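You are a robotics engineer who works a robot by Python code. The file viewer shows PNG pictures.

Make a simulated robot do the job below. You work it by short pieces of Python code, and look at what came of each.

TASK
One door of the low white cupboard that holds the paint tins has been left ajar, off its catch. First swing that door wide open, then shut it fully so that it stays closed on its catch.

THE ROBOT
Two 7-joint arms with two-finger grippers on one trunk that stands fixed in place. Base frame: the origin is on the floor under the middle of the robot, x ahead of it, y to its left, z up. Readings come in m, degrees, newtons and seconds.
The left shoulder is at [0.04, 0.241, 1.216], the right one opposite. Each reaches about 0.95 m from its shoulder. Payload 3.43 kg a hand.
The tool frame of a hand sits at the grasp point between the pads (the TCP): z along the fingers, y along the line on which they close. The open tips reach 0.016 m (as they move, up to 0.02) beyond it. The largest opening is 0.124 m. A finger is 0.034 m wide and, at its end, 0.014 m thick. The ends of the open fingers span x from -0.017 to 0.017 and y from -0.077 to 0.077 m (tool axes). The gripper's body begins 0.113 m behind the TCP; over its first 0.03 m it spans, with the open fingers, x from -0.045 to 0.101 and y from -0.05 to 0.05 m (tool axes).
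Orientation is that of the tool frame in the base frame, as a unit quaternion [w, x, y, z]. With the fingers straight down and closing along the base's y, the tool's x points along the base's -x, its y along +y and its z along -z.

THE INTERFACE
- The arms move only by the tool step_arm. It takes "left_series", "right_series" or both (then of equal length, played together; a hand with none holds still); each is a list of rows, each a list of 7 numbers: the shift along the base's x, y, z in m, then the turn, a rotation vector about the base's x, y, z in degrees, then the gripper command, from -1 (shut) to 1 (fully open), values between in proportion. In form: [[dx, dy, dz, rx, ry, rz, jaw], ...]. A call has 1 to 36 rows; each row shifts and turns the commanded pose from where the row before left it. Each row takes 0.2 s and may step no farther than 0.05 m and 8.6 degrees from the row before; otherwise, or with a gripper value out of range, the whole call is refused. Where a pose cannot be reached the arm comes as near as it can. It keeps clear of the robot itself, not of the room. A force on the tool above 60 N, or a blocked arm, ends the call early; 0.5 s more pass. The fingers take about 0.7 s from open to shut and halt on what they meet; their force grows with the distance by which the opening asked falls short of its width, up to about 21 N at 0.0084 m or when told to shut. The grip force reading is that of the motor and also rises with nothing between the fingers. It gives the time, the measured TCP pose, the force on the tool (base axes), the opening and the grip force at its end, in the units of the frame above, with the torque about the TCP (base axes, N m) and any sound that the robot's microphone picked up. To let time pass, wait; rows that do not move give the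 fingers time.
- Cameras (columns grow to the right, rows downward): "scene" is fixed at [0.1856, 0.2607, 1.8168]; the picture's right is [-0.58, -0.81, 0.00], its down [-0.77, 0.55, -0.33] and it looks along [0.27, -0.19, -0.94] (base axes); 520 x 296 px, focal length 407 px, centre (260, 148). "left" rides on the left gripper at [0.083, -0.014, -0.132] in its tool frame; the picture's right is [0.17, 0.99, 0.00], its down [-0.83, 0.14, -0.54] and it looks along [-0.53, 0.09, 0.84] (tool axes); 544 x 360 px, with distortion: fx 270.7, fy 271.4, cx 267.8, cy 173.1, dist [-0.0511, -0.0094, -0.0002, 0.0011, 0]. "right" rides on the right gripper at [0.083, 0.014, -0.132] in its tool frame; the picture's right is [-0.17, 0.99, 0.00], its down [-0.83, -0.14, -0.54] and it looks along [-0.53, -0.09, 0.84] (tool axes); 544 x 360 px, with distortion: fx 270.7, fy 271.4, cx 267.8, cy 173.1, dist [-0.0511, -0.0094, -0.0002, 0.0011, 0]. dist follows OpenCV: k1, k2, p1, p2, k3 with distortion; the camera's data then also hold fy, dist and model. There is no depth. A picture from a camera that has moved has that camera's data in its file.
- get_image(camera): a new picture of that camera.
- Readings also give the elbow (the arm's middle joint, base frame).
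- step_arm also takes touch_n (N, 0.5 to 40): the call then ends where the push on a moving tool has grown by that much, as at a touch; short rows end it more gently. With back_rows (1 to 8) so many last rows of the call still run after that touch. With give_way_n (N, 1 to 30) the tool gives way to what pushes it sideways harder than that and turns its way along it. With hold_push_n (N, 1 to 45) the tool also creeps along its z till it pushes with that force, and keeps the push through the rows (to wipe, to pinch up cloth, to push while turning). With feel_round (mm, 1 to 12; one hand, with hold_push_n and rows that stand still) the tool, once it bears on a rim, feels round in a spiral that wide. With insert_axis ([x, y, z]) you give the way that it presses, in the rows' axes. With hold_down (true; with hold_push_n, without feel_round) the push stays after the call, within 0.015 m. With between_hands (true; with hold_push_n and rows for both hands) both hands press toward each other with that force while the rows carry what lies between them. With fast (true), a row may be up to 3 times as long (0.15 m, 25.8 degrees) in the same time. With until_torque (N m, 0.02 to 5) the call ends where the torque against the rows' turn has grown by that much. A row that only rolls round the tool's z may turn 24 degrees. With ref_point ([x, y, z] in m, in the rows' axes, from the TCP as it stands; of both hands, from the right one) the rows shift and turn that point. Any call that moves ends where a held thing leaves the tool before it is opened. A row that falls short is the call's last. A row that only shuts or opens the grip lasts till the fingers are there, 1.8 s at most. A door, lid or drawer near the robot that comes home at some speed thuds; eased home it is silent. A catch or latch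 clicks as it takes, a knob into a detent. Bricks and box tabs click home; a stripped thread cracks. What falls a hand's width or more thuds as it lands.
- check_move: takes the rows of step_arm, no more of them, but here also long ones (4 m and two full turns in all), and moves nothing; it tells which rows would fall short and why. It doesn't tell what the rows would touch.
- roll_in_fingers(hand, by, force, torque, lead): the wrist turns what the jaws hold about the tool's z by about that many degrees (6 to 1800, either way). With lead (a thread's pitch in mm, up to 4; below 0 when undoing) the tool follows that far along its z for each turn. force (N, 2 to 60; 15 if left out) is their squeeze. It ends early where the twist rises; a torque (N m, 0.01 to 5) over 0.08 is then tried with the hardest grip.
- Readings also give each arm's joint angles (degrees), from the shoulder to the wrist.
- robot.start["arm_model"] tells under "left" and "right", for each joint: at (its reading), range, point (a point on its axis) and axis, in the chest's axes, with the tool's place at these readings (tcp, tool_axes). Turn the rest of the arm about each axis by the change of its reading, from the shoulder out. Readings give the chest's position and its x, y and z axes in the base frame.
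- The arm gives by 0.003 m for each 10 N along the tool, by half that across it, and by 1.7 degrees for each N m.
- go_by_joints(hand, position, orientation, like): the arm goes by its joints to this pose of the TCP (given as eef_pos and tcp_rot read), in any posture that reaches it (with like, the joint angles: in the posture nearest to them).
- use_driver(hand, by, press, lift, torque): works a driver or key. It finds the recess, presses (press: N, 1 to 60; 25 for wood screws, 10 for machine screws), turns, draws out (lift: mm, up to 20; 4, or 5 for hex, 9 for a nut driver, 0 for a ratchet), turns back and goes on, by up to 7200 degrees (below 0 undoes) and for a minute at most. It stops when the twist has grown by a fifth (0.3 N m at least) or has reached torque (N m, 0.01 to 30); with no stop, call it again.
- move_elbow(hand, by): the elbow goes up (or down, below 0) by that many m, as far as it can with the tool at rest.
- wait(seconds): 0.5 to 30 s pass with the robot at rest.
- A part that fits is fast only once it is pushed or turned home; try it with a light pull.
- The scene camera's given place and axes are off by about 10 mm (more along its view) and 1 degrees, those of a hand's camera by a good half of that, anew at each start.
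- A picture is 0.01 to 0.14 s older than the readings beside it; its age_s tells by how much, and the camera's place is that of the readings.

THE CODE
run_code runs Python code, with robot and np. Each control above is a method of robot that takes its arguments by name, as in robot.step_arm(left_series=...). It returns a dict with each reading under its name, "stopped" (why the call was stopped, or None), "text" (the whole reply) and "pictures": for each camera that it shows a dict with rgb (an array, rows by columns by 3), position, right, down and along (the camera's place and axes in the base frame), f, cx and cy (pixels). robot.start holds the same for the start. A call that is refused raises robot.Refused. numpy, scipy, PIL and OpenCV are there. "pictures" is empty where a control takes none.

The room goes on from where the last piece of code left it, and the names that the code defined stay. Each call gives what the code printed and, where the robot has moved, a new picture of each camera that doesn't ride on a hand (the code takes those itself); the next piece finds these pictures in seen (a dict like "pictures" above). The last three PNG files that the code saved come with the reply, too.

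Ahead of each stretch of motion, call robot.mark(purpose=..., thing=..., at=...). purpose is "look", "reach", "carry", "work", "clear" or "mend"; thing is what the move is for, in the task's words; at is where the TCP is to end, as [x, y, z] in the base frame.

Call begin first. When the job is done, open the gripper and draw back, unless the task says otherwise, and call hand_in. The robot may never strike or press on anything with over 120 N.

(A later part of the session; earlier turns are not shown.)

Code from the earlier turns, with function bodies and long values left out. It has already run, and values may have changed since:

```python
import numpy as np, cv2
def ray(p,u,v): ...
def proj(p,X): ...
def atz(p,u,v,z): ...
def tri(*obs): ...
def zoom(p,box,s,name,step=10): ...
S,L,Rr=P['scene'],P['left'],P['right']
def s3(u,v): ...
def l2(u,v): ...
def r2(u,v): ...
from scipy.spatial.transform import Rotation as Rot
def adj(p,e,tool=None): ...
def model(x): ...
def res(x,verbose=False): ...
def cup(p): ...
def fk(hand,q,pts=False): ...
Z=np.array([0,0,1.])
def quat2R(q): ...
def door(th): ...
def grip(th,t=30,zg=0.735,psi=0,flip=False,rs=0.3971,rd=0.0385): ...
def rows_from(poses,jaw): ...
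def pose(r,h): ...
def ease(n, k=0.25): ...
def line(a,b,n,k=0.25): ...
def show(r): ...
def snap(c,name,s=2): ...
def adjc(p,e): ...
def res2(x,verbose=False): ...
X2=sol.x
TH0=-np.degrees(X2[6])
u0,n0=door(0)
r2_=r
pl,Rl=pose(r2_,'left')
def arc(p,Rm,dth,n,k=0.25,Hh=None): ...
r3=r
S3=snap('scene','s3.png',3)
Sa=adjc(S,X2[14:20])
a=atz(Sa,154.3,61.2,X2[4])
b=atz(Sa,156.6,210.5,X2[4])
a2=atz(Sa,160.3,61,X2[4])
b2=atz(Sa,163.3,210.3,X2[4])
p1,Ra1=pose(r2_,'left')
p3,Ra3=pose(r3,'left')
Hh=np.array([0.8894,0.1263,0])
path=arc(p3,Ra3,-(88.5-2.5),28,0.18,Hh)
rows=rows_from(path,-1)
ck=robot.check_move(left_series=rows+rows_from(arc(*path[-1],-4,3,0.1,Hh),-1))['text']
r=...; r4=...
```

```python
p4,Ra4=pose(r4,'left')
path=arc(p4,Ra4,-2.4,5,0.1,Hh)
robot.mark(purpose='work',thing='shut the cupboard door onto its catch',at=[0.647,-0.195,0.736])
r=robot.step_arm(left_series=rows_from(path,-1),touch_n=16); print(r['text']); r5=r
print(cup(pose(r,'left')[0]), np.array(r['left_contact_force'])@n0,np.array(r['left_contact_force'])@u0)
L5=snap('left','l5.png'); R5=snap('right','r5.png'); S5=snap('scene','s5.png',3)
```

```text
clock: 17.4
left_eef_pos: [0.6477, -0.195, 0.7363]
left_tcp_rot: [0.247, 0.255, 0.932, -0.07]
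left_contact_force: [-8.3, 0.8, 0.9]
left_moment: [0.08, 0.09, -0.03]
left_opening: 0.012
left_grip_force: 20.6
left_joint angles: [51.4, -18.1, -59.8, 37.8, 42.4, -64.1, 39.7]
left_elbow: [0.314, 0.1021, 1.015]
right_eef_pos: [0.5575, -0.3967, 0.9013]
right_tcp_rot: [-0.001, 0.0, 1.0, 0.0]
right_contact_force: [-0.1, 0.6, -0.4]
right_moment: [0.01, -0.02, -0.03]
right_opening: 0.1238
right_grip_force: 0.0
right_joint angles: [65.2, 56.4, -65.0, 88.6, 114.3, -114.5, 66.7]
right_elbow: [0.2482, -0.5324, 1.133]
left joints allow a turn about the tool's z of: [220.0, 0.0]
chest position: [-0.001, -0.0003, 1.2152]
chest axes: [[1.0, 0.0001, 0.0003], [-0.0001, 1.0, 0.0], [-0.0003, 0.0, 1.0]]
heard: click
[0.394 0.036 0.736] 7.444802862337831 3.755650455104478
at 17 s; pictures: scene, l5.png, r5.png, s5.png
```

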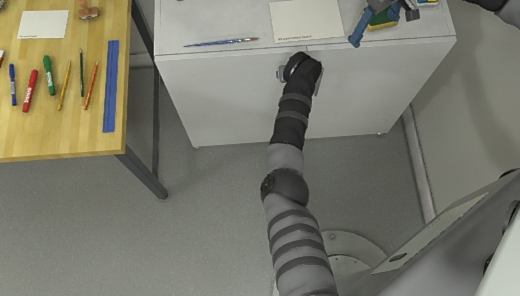

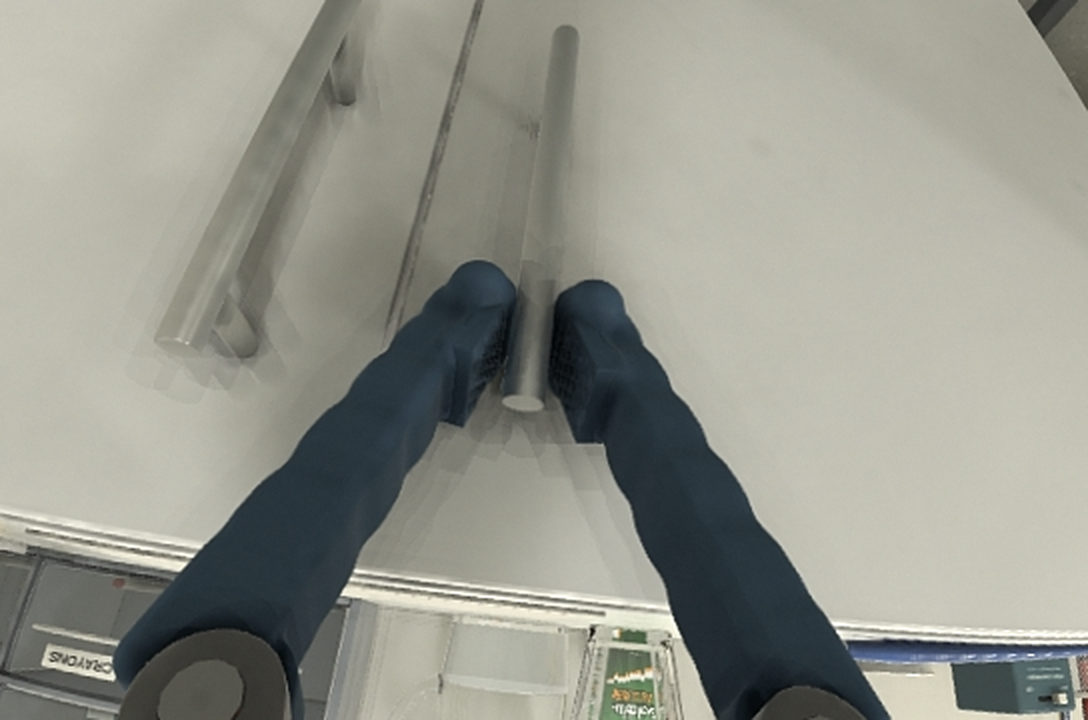

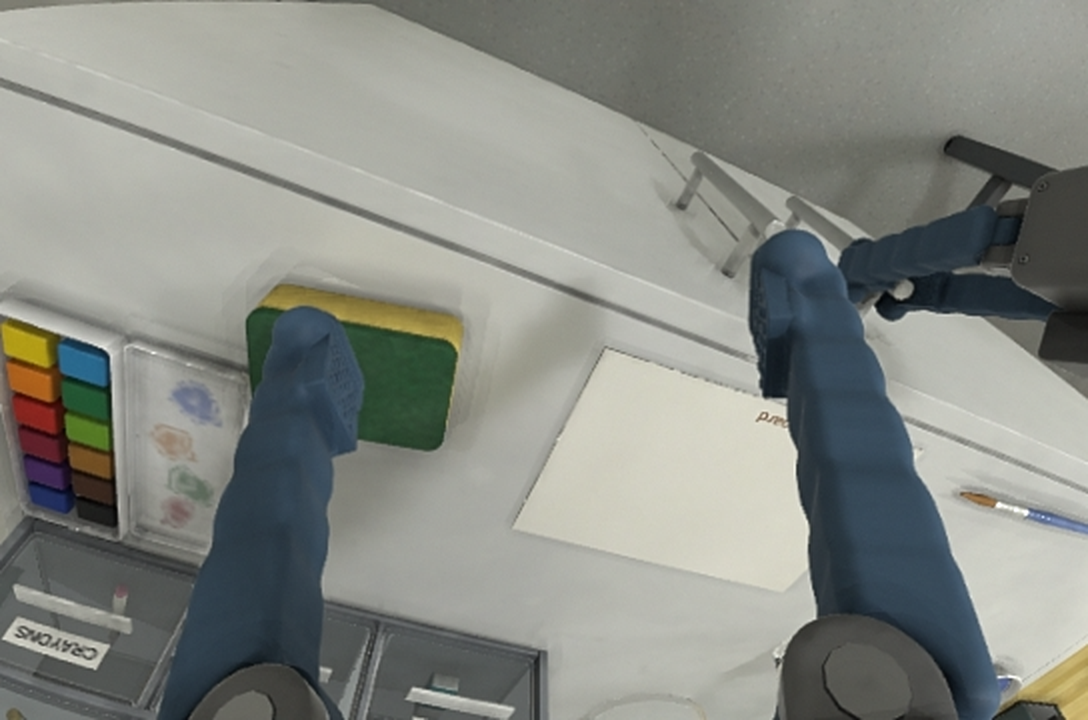

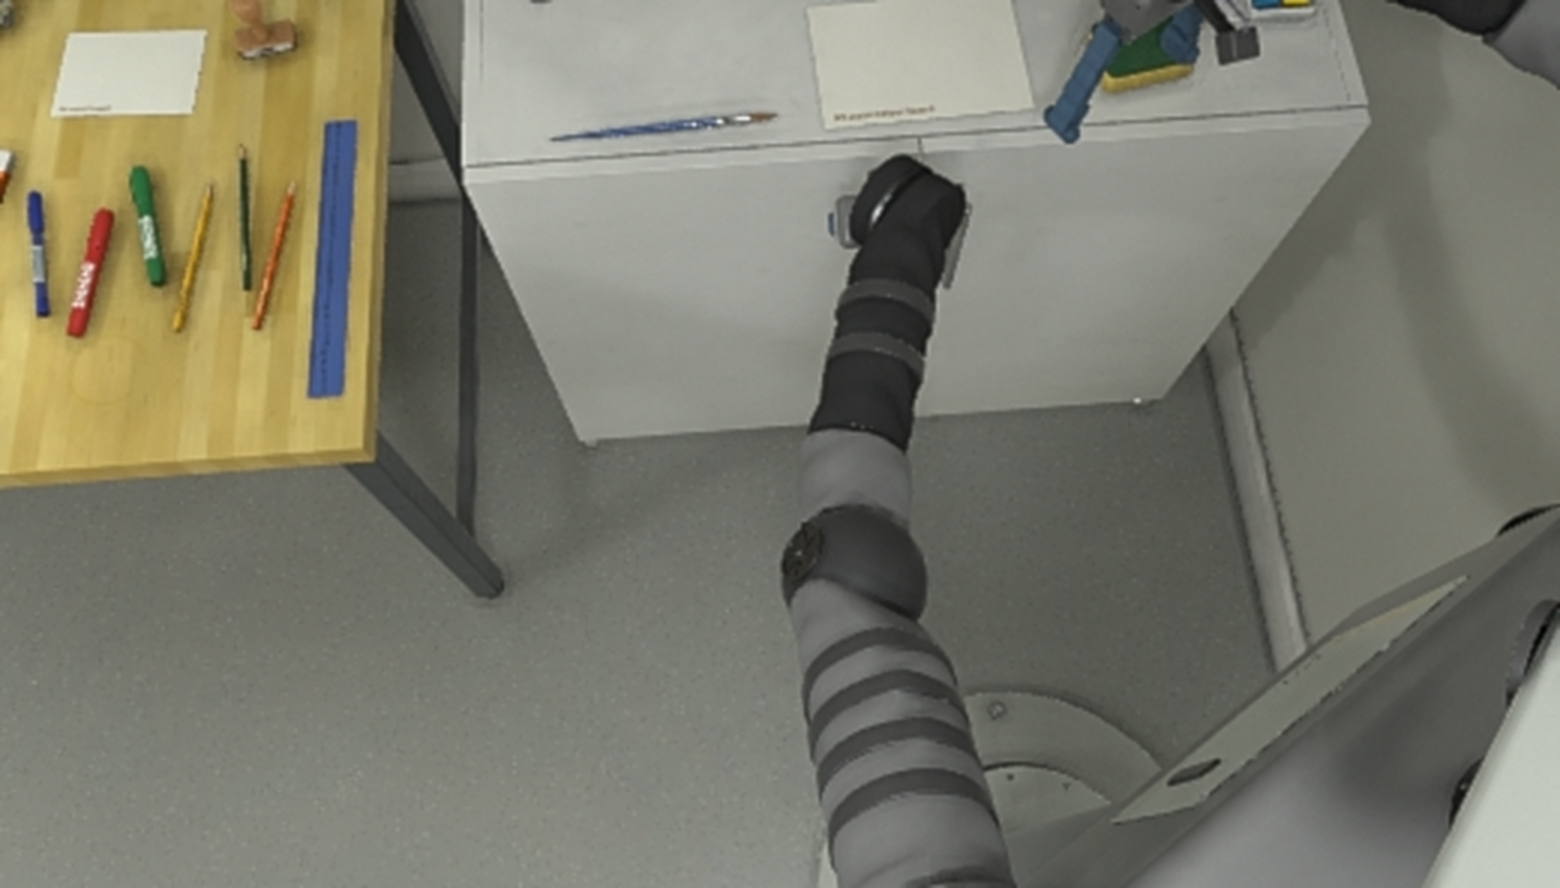

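```python
p5,Ra5=pose(r5,'left')
end=p5+n0*0.15+Z*0.13-u0*0.06
c1=p5-0.08*Ra5.apply([0,0,1])
pts=[((1-s)**2*p5+2*s*(1-s)*c1+s*s*end,Ra5) for s in ease(9,0.3)]
rows=[[0,0,0,0,0,0,-0.15]]+rows_from(pts,[-0.15,-0.15,-0.15,0.1,0.4,0.7,1,1,1])
print(robot.check_move(left_series=rows)['text'])
robot.mark(purpose='clear',thing='cupboard door handle',at=[float(v) for v in end])
r=robot.step_arm(left_series=rows); print(r['text']); r6=r
L6=snap('left','l6.png'); R6=snap('right','r6.png'); S6=snap('scene','s6.png',3)
```

```text
every row is in reach
clock: 20.8
left_eef_pos: [0.5553, -0.0669, 0.8682]
left_tcp_rot: [0.248, 0.254, 0.932, -0.07]
left_contact_force: [-0.6, 1.0, -0.5]
left_moment: [-0.03, 0.03, -0.03]
left_opening: 0.1236
left_grip_force: 0.0
left_joint angles: [38.9, 5.8, -49.9, 100.4, 59.6, -112.3, 63.1]
left_elbow: [0.2861, 0.2534, 0.9414]
right_eef_pos: [0.5577, -0.3969, 0.9011]
right_tcp_rot: [-0.001, 0.0, 1.0, 0.0]
right_contact_force: [-0.2, -0.2, -1.8]
right_moment: [-0.03, 0.01, 0.02]
right_opening: 0.1238
right_grip_force: 0.1
right_joint angles: [65.2, 56.4, -65.0, 88.6, 114.3, -114.5, 66.7]
right_elbow: [0.2482, -0.5324, 1.133]
left joints allow a turn about the tool's z of: [260.0, -80.0]
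chest position: [-0.0006, -0.0003, 1.2152]
chest axes: [[1.0, 0.0, 0.0], [0.0, 1.0, 0.0], [0.0, 0.0, 1.0]]
at 21 s; pictures: scene, l6.png, r6.png, s6.png
```

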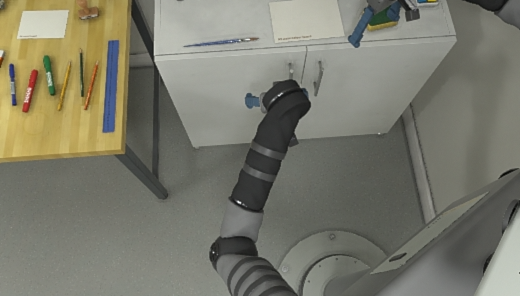

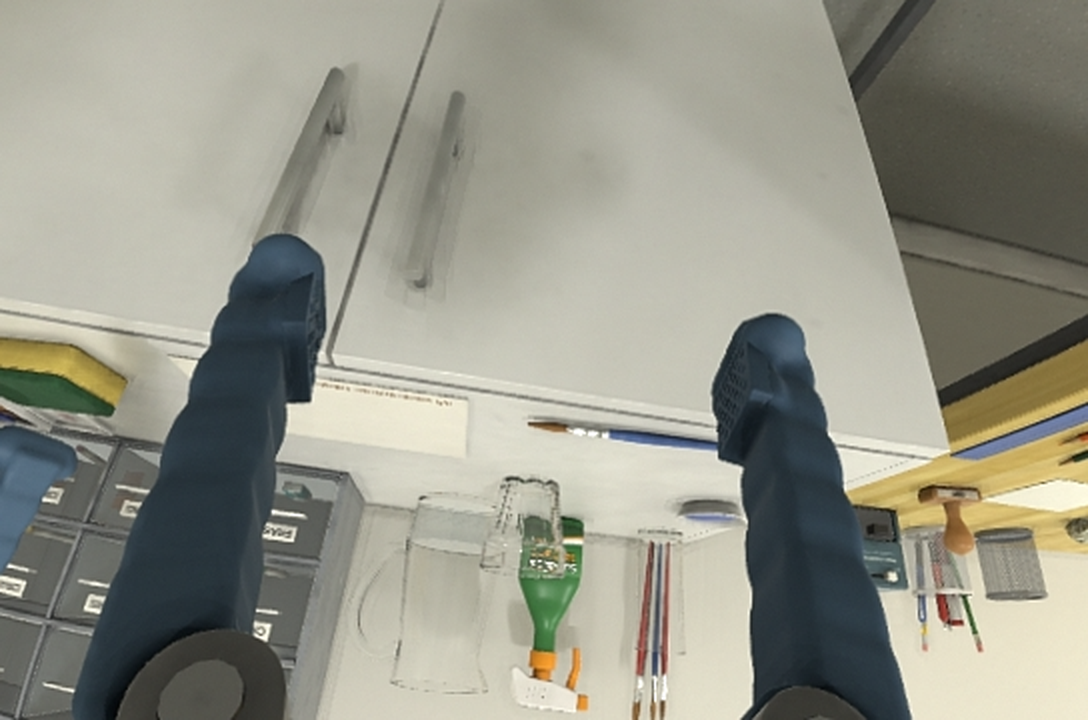

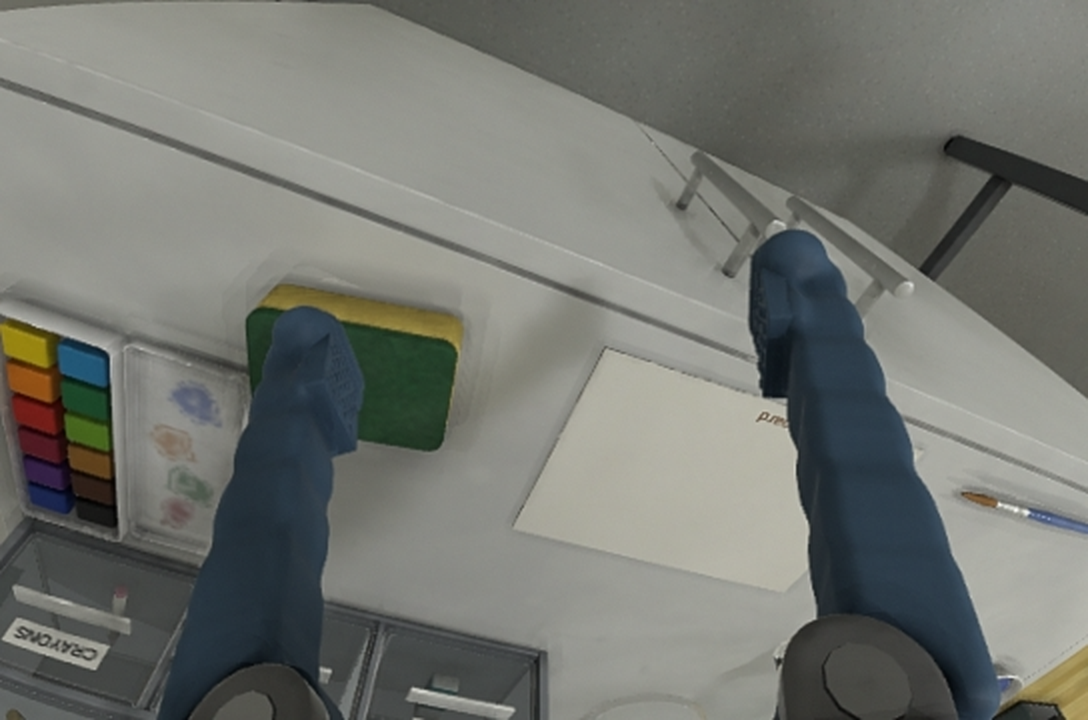

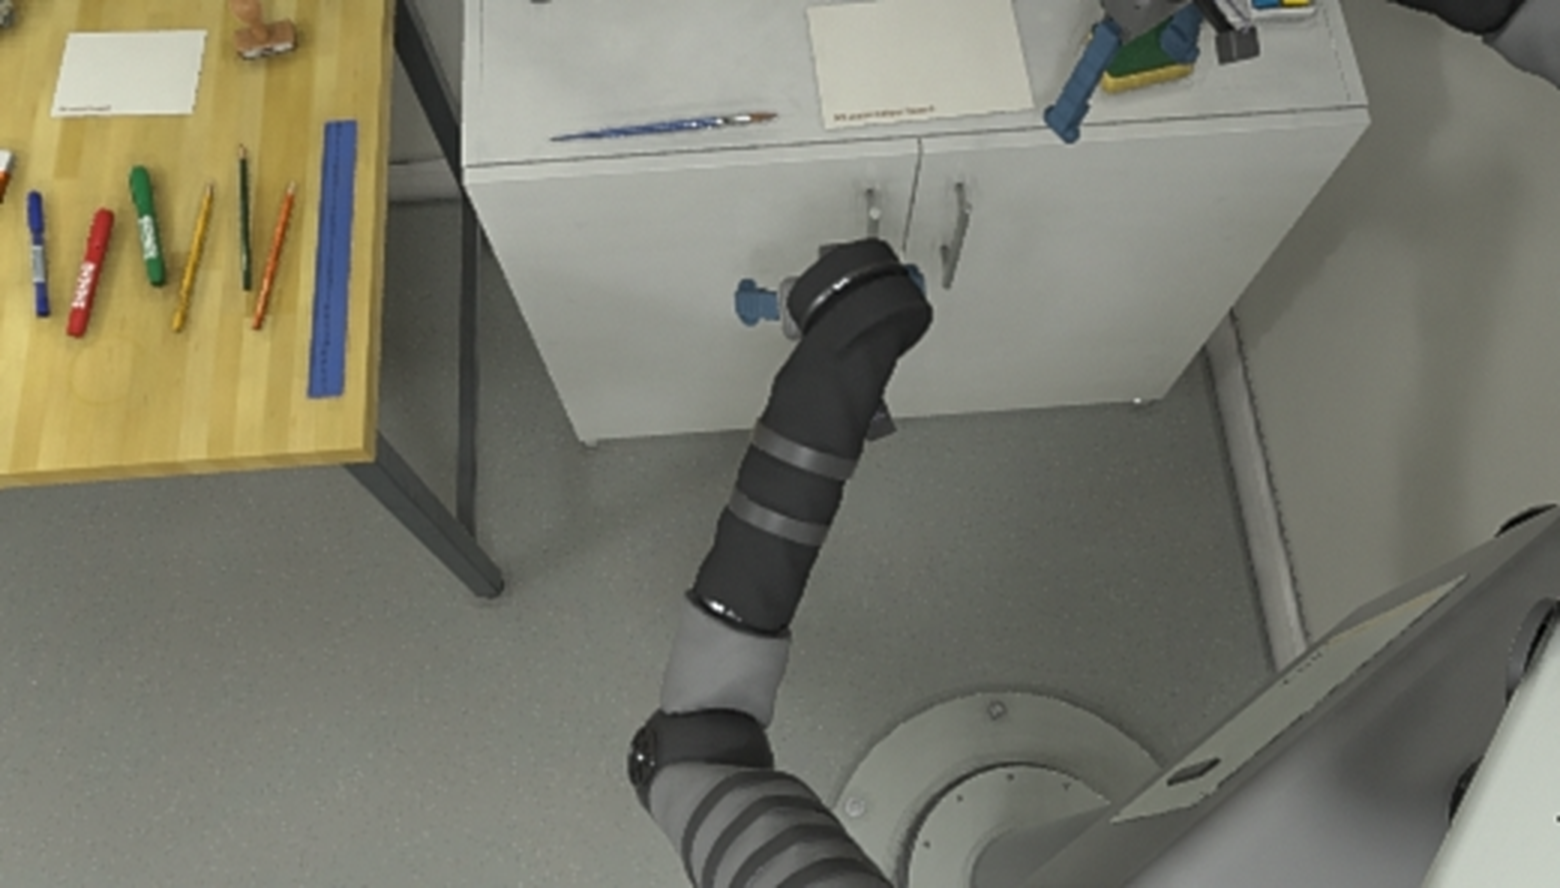

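Request:
hand_in()

```text
Handed in.
```

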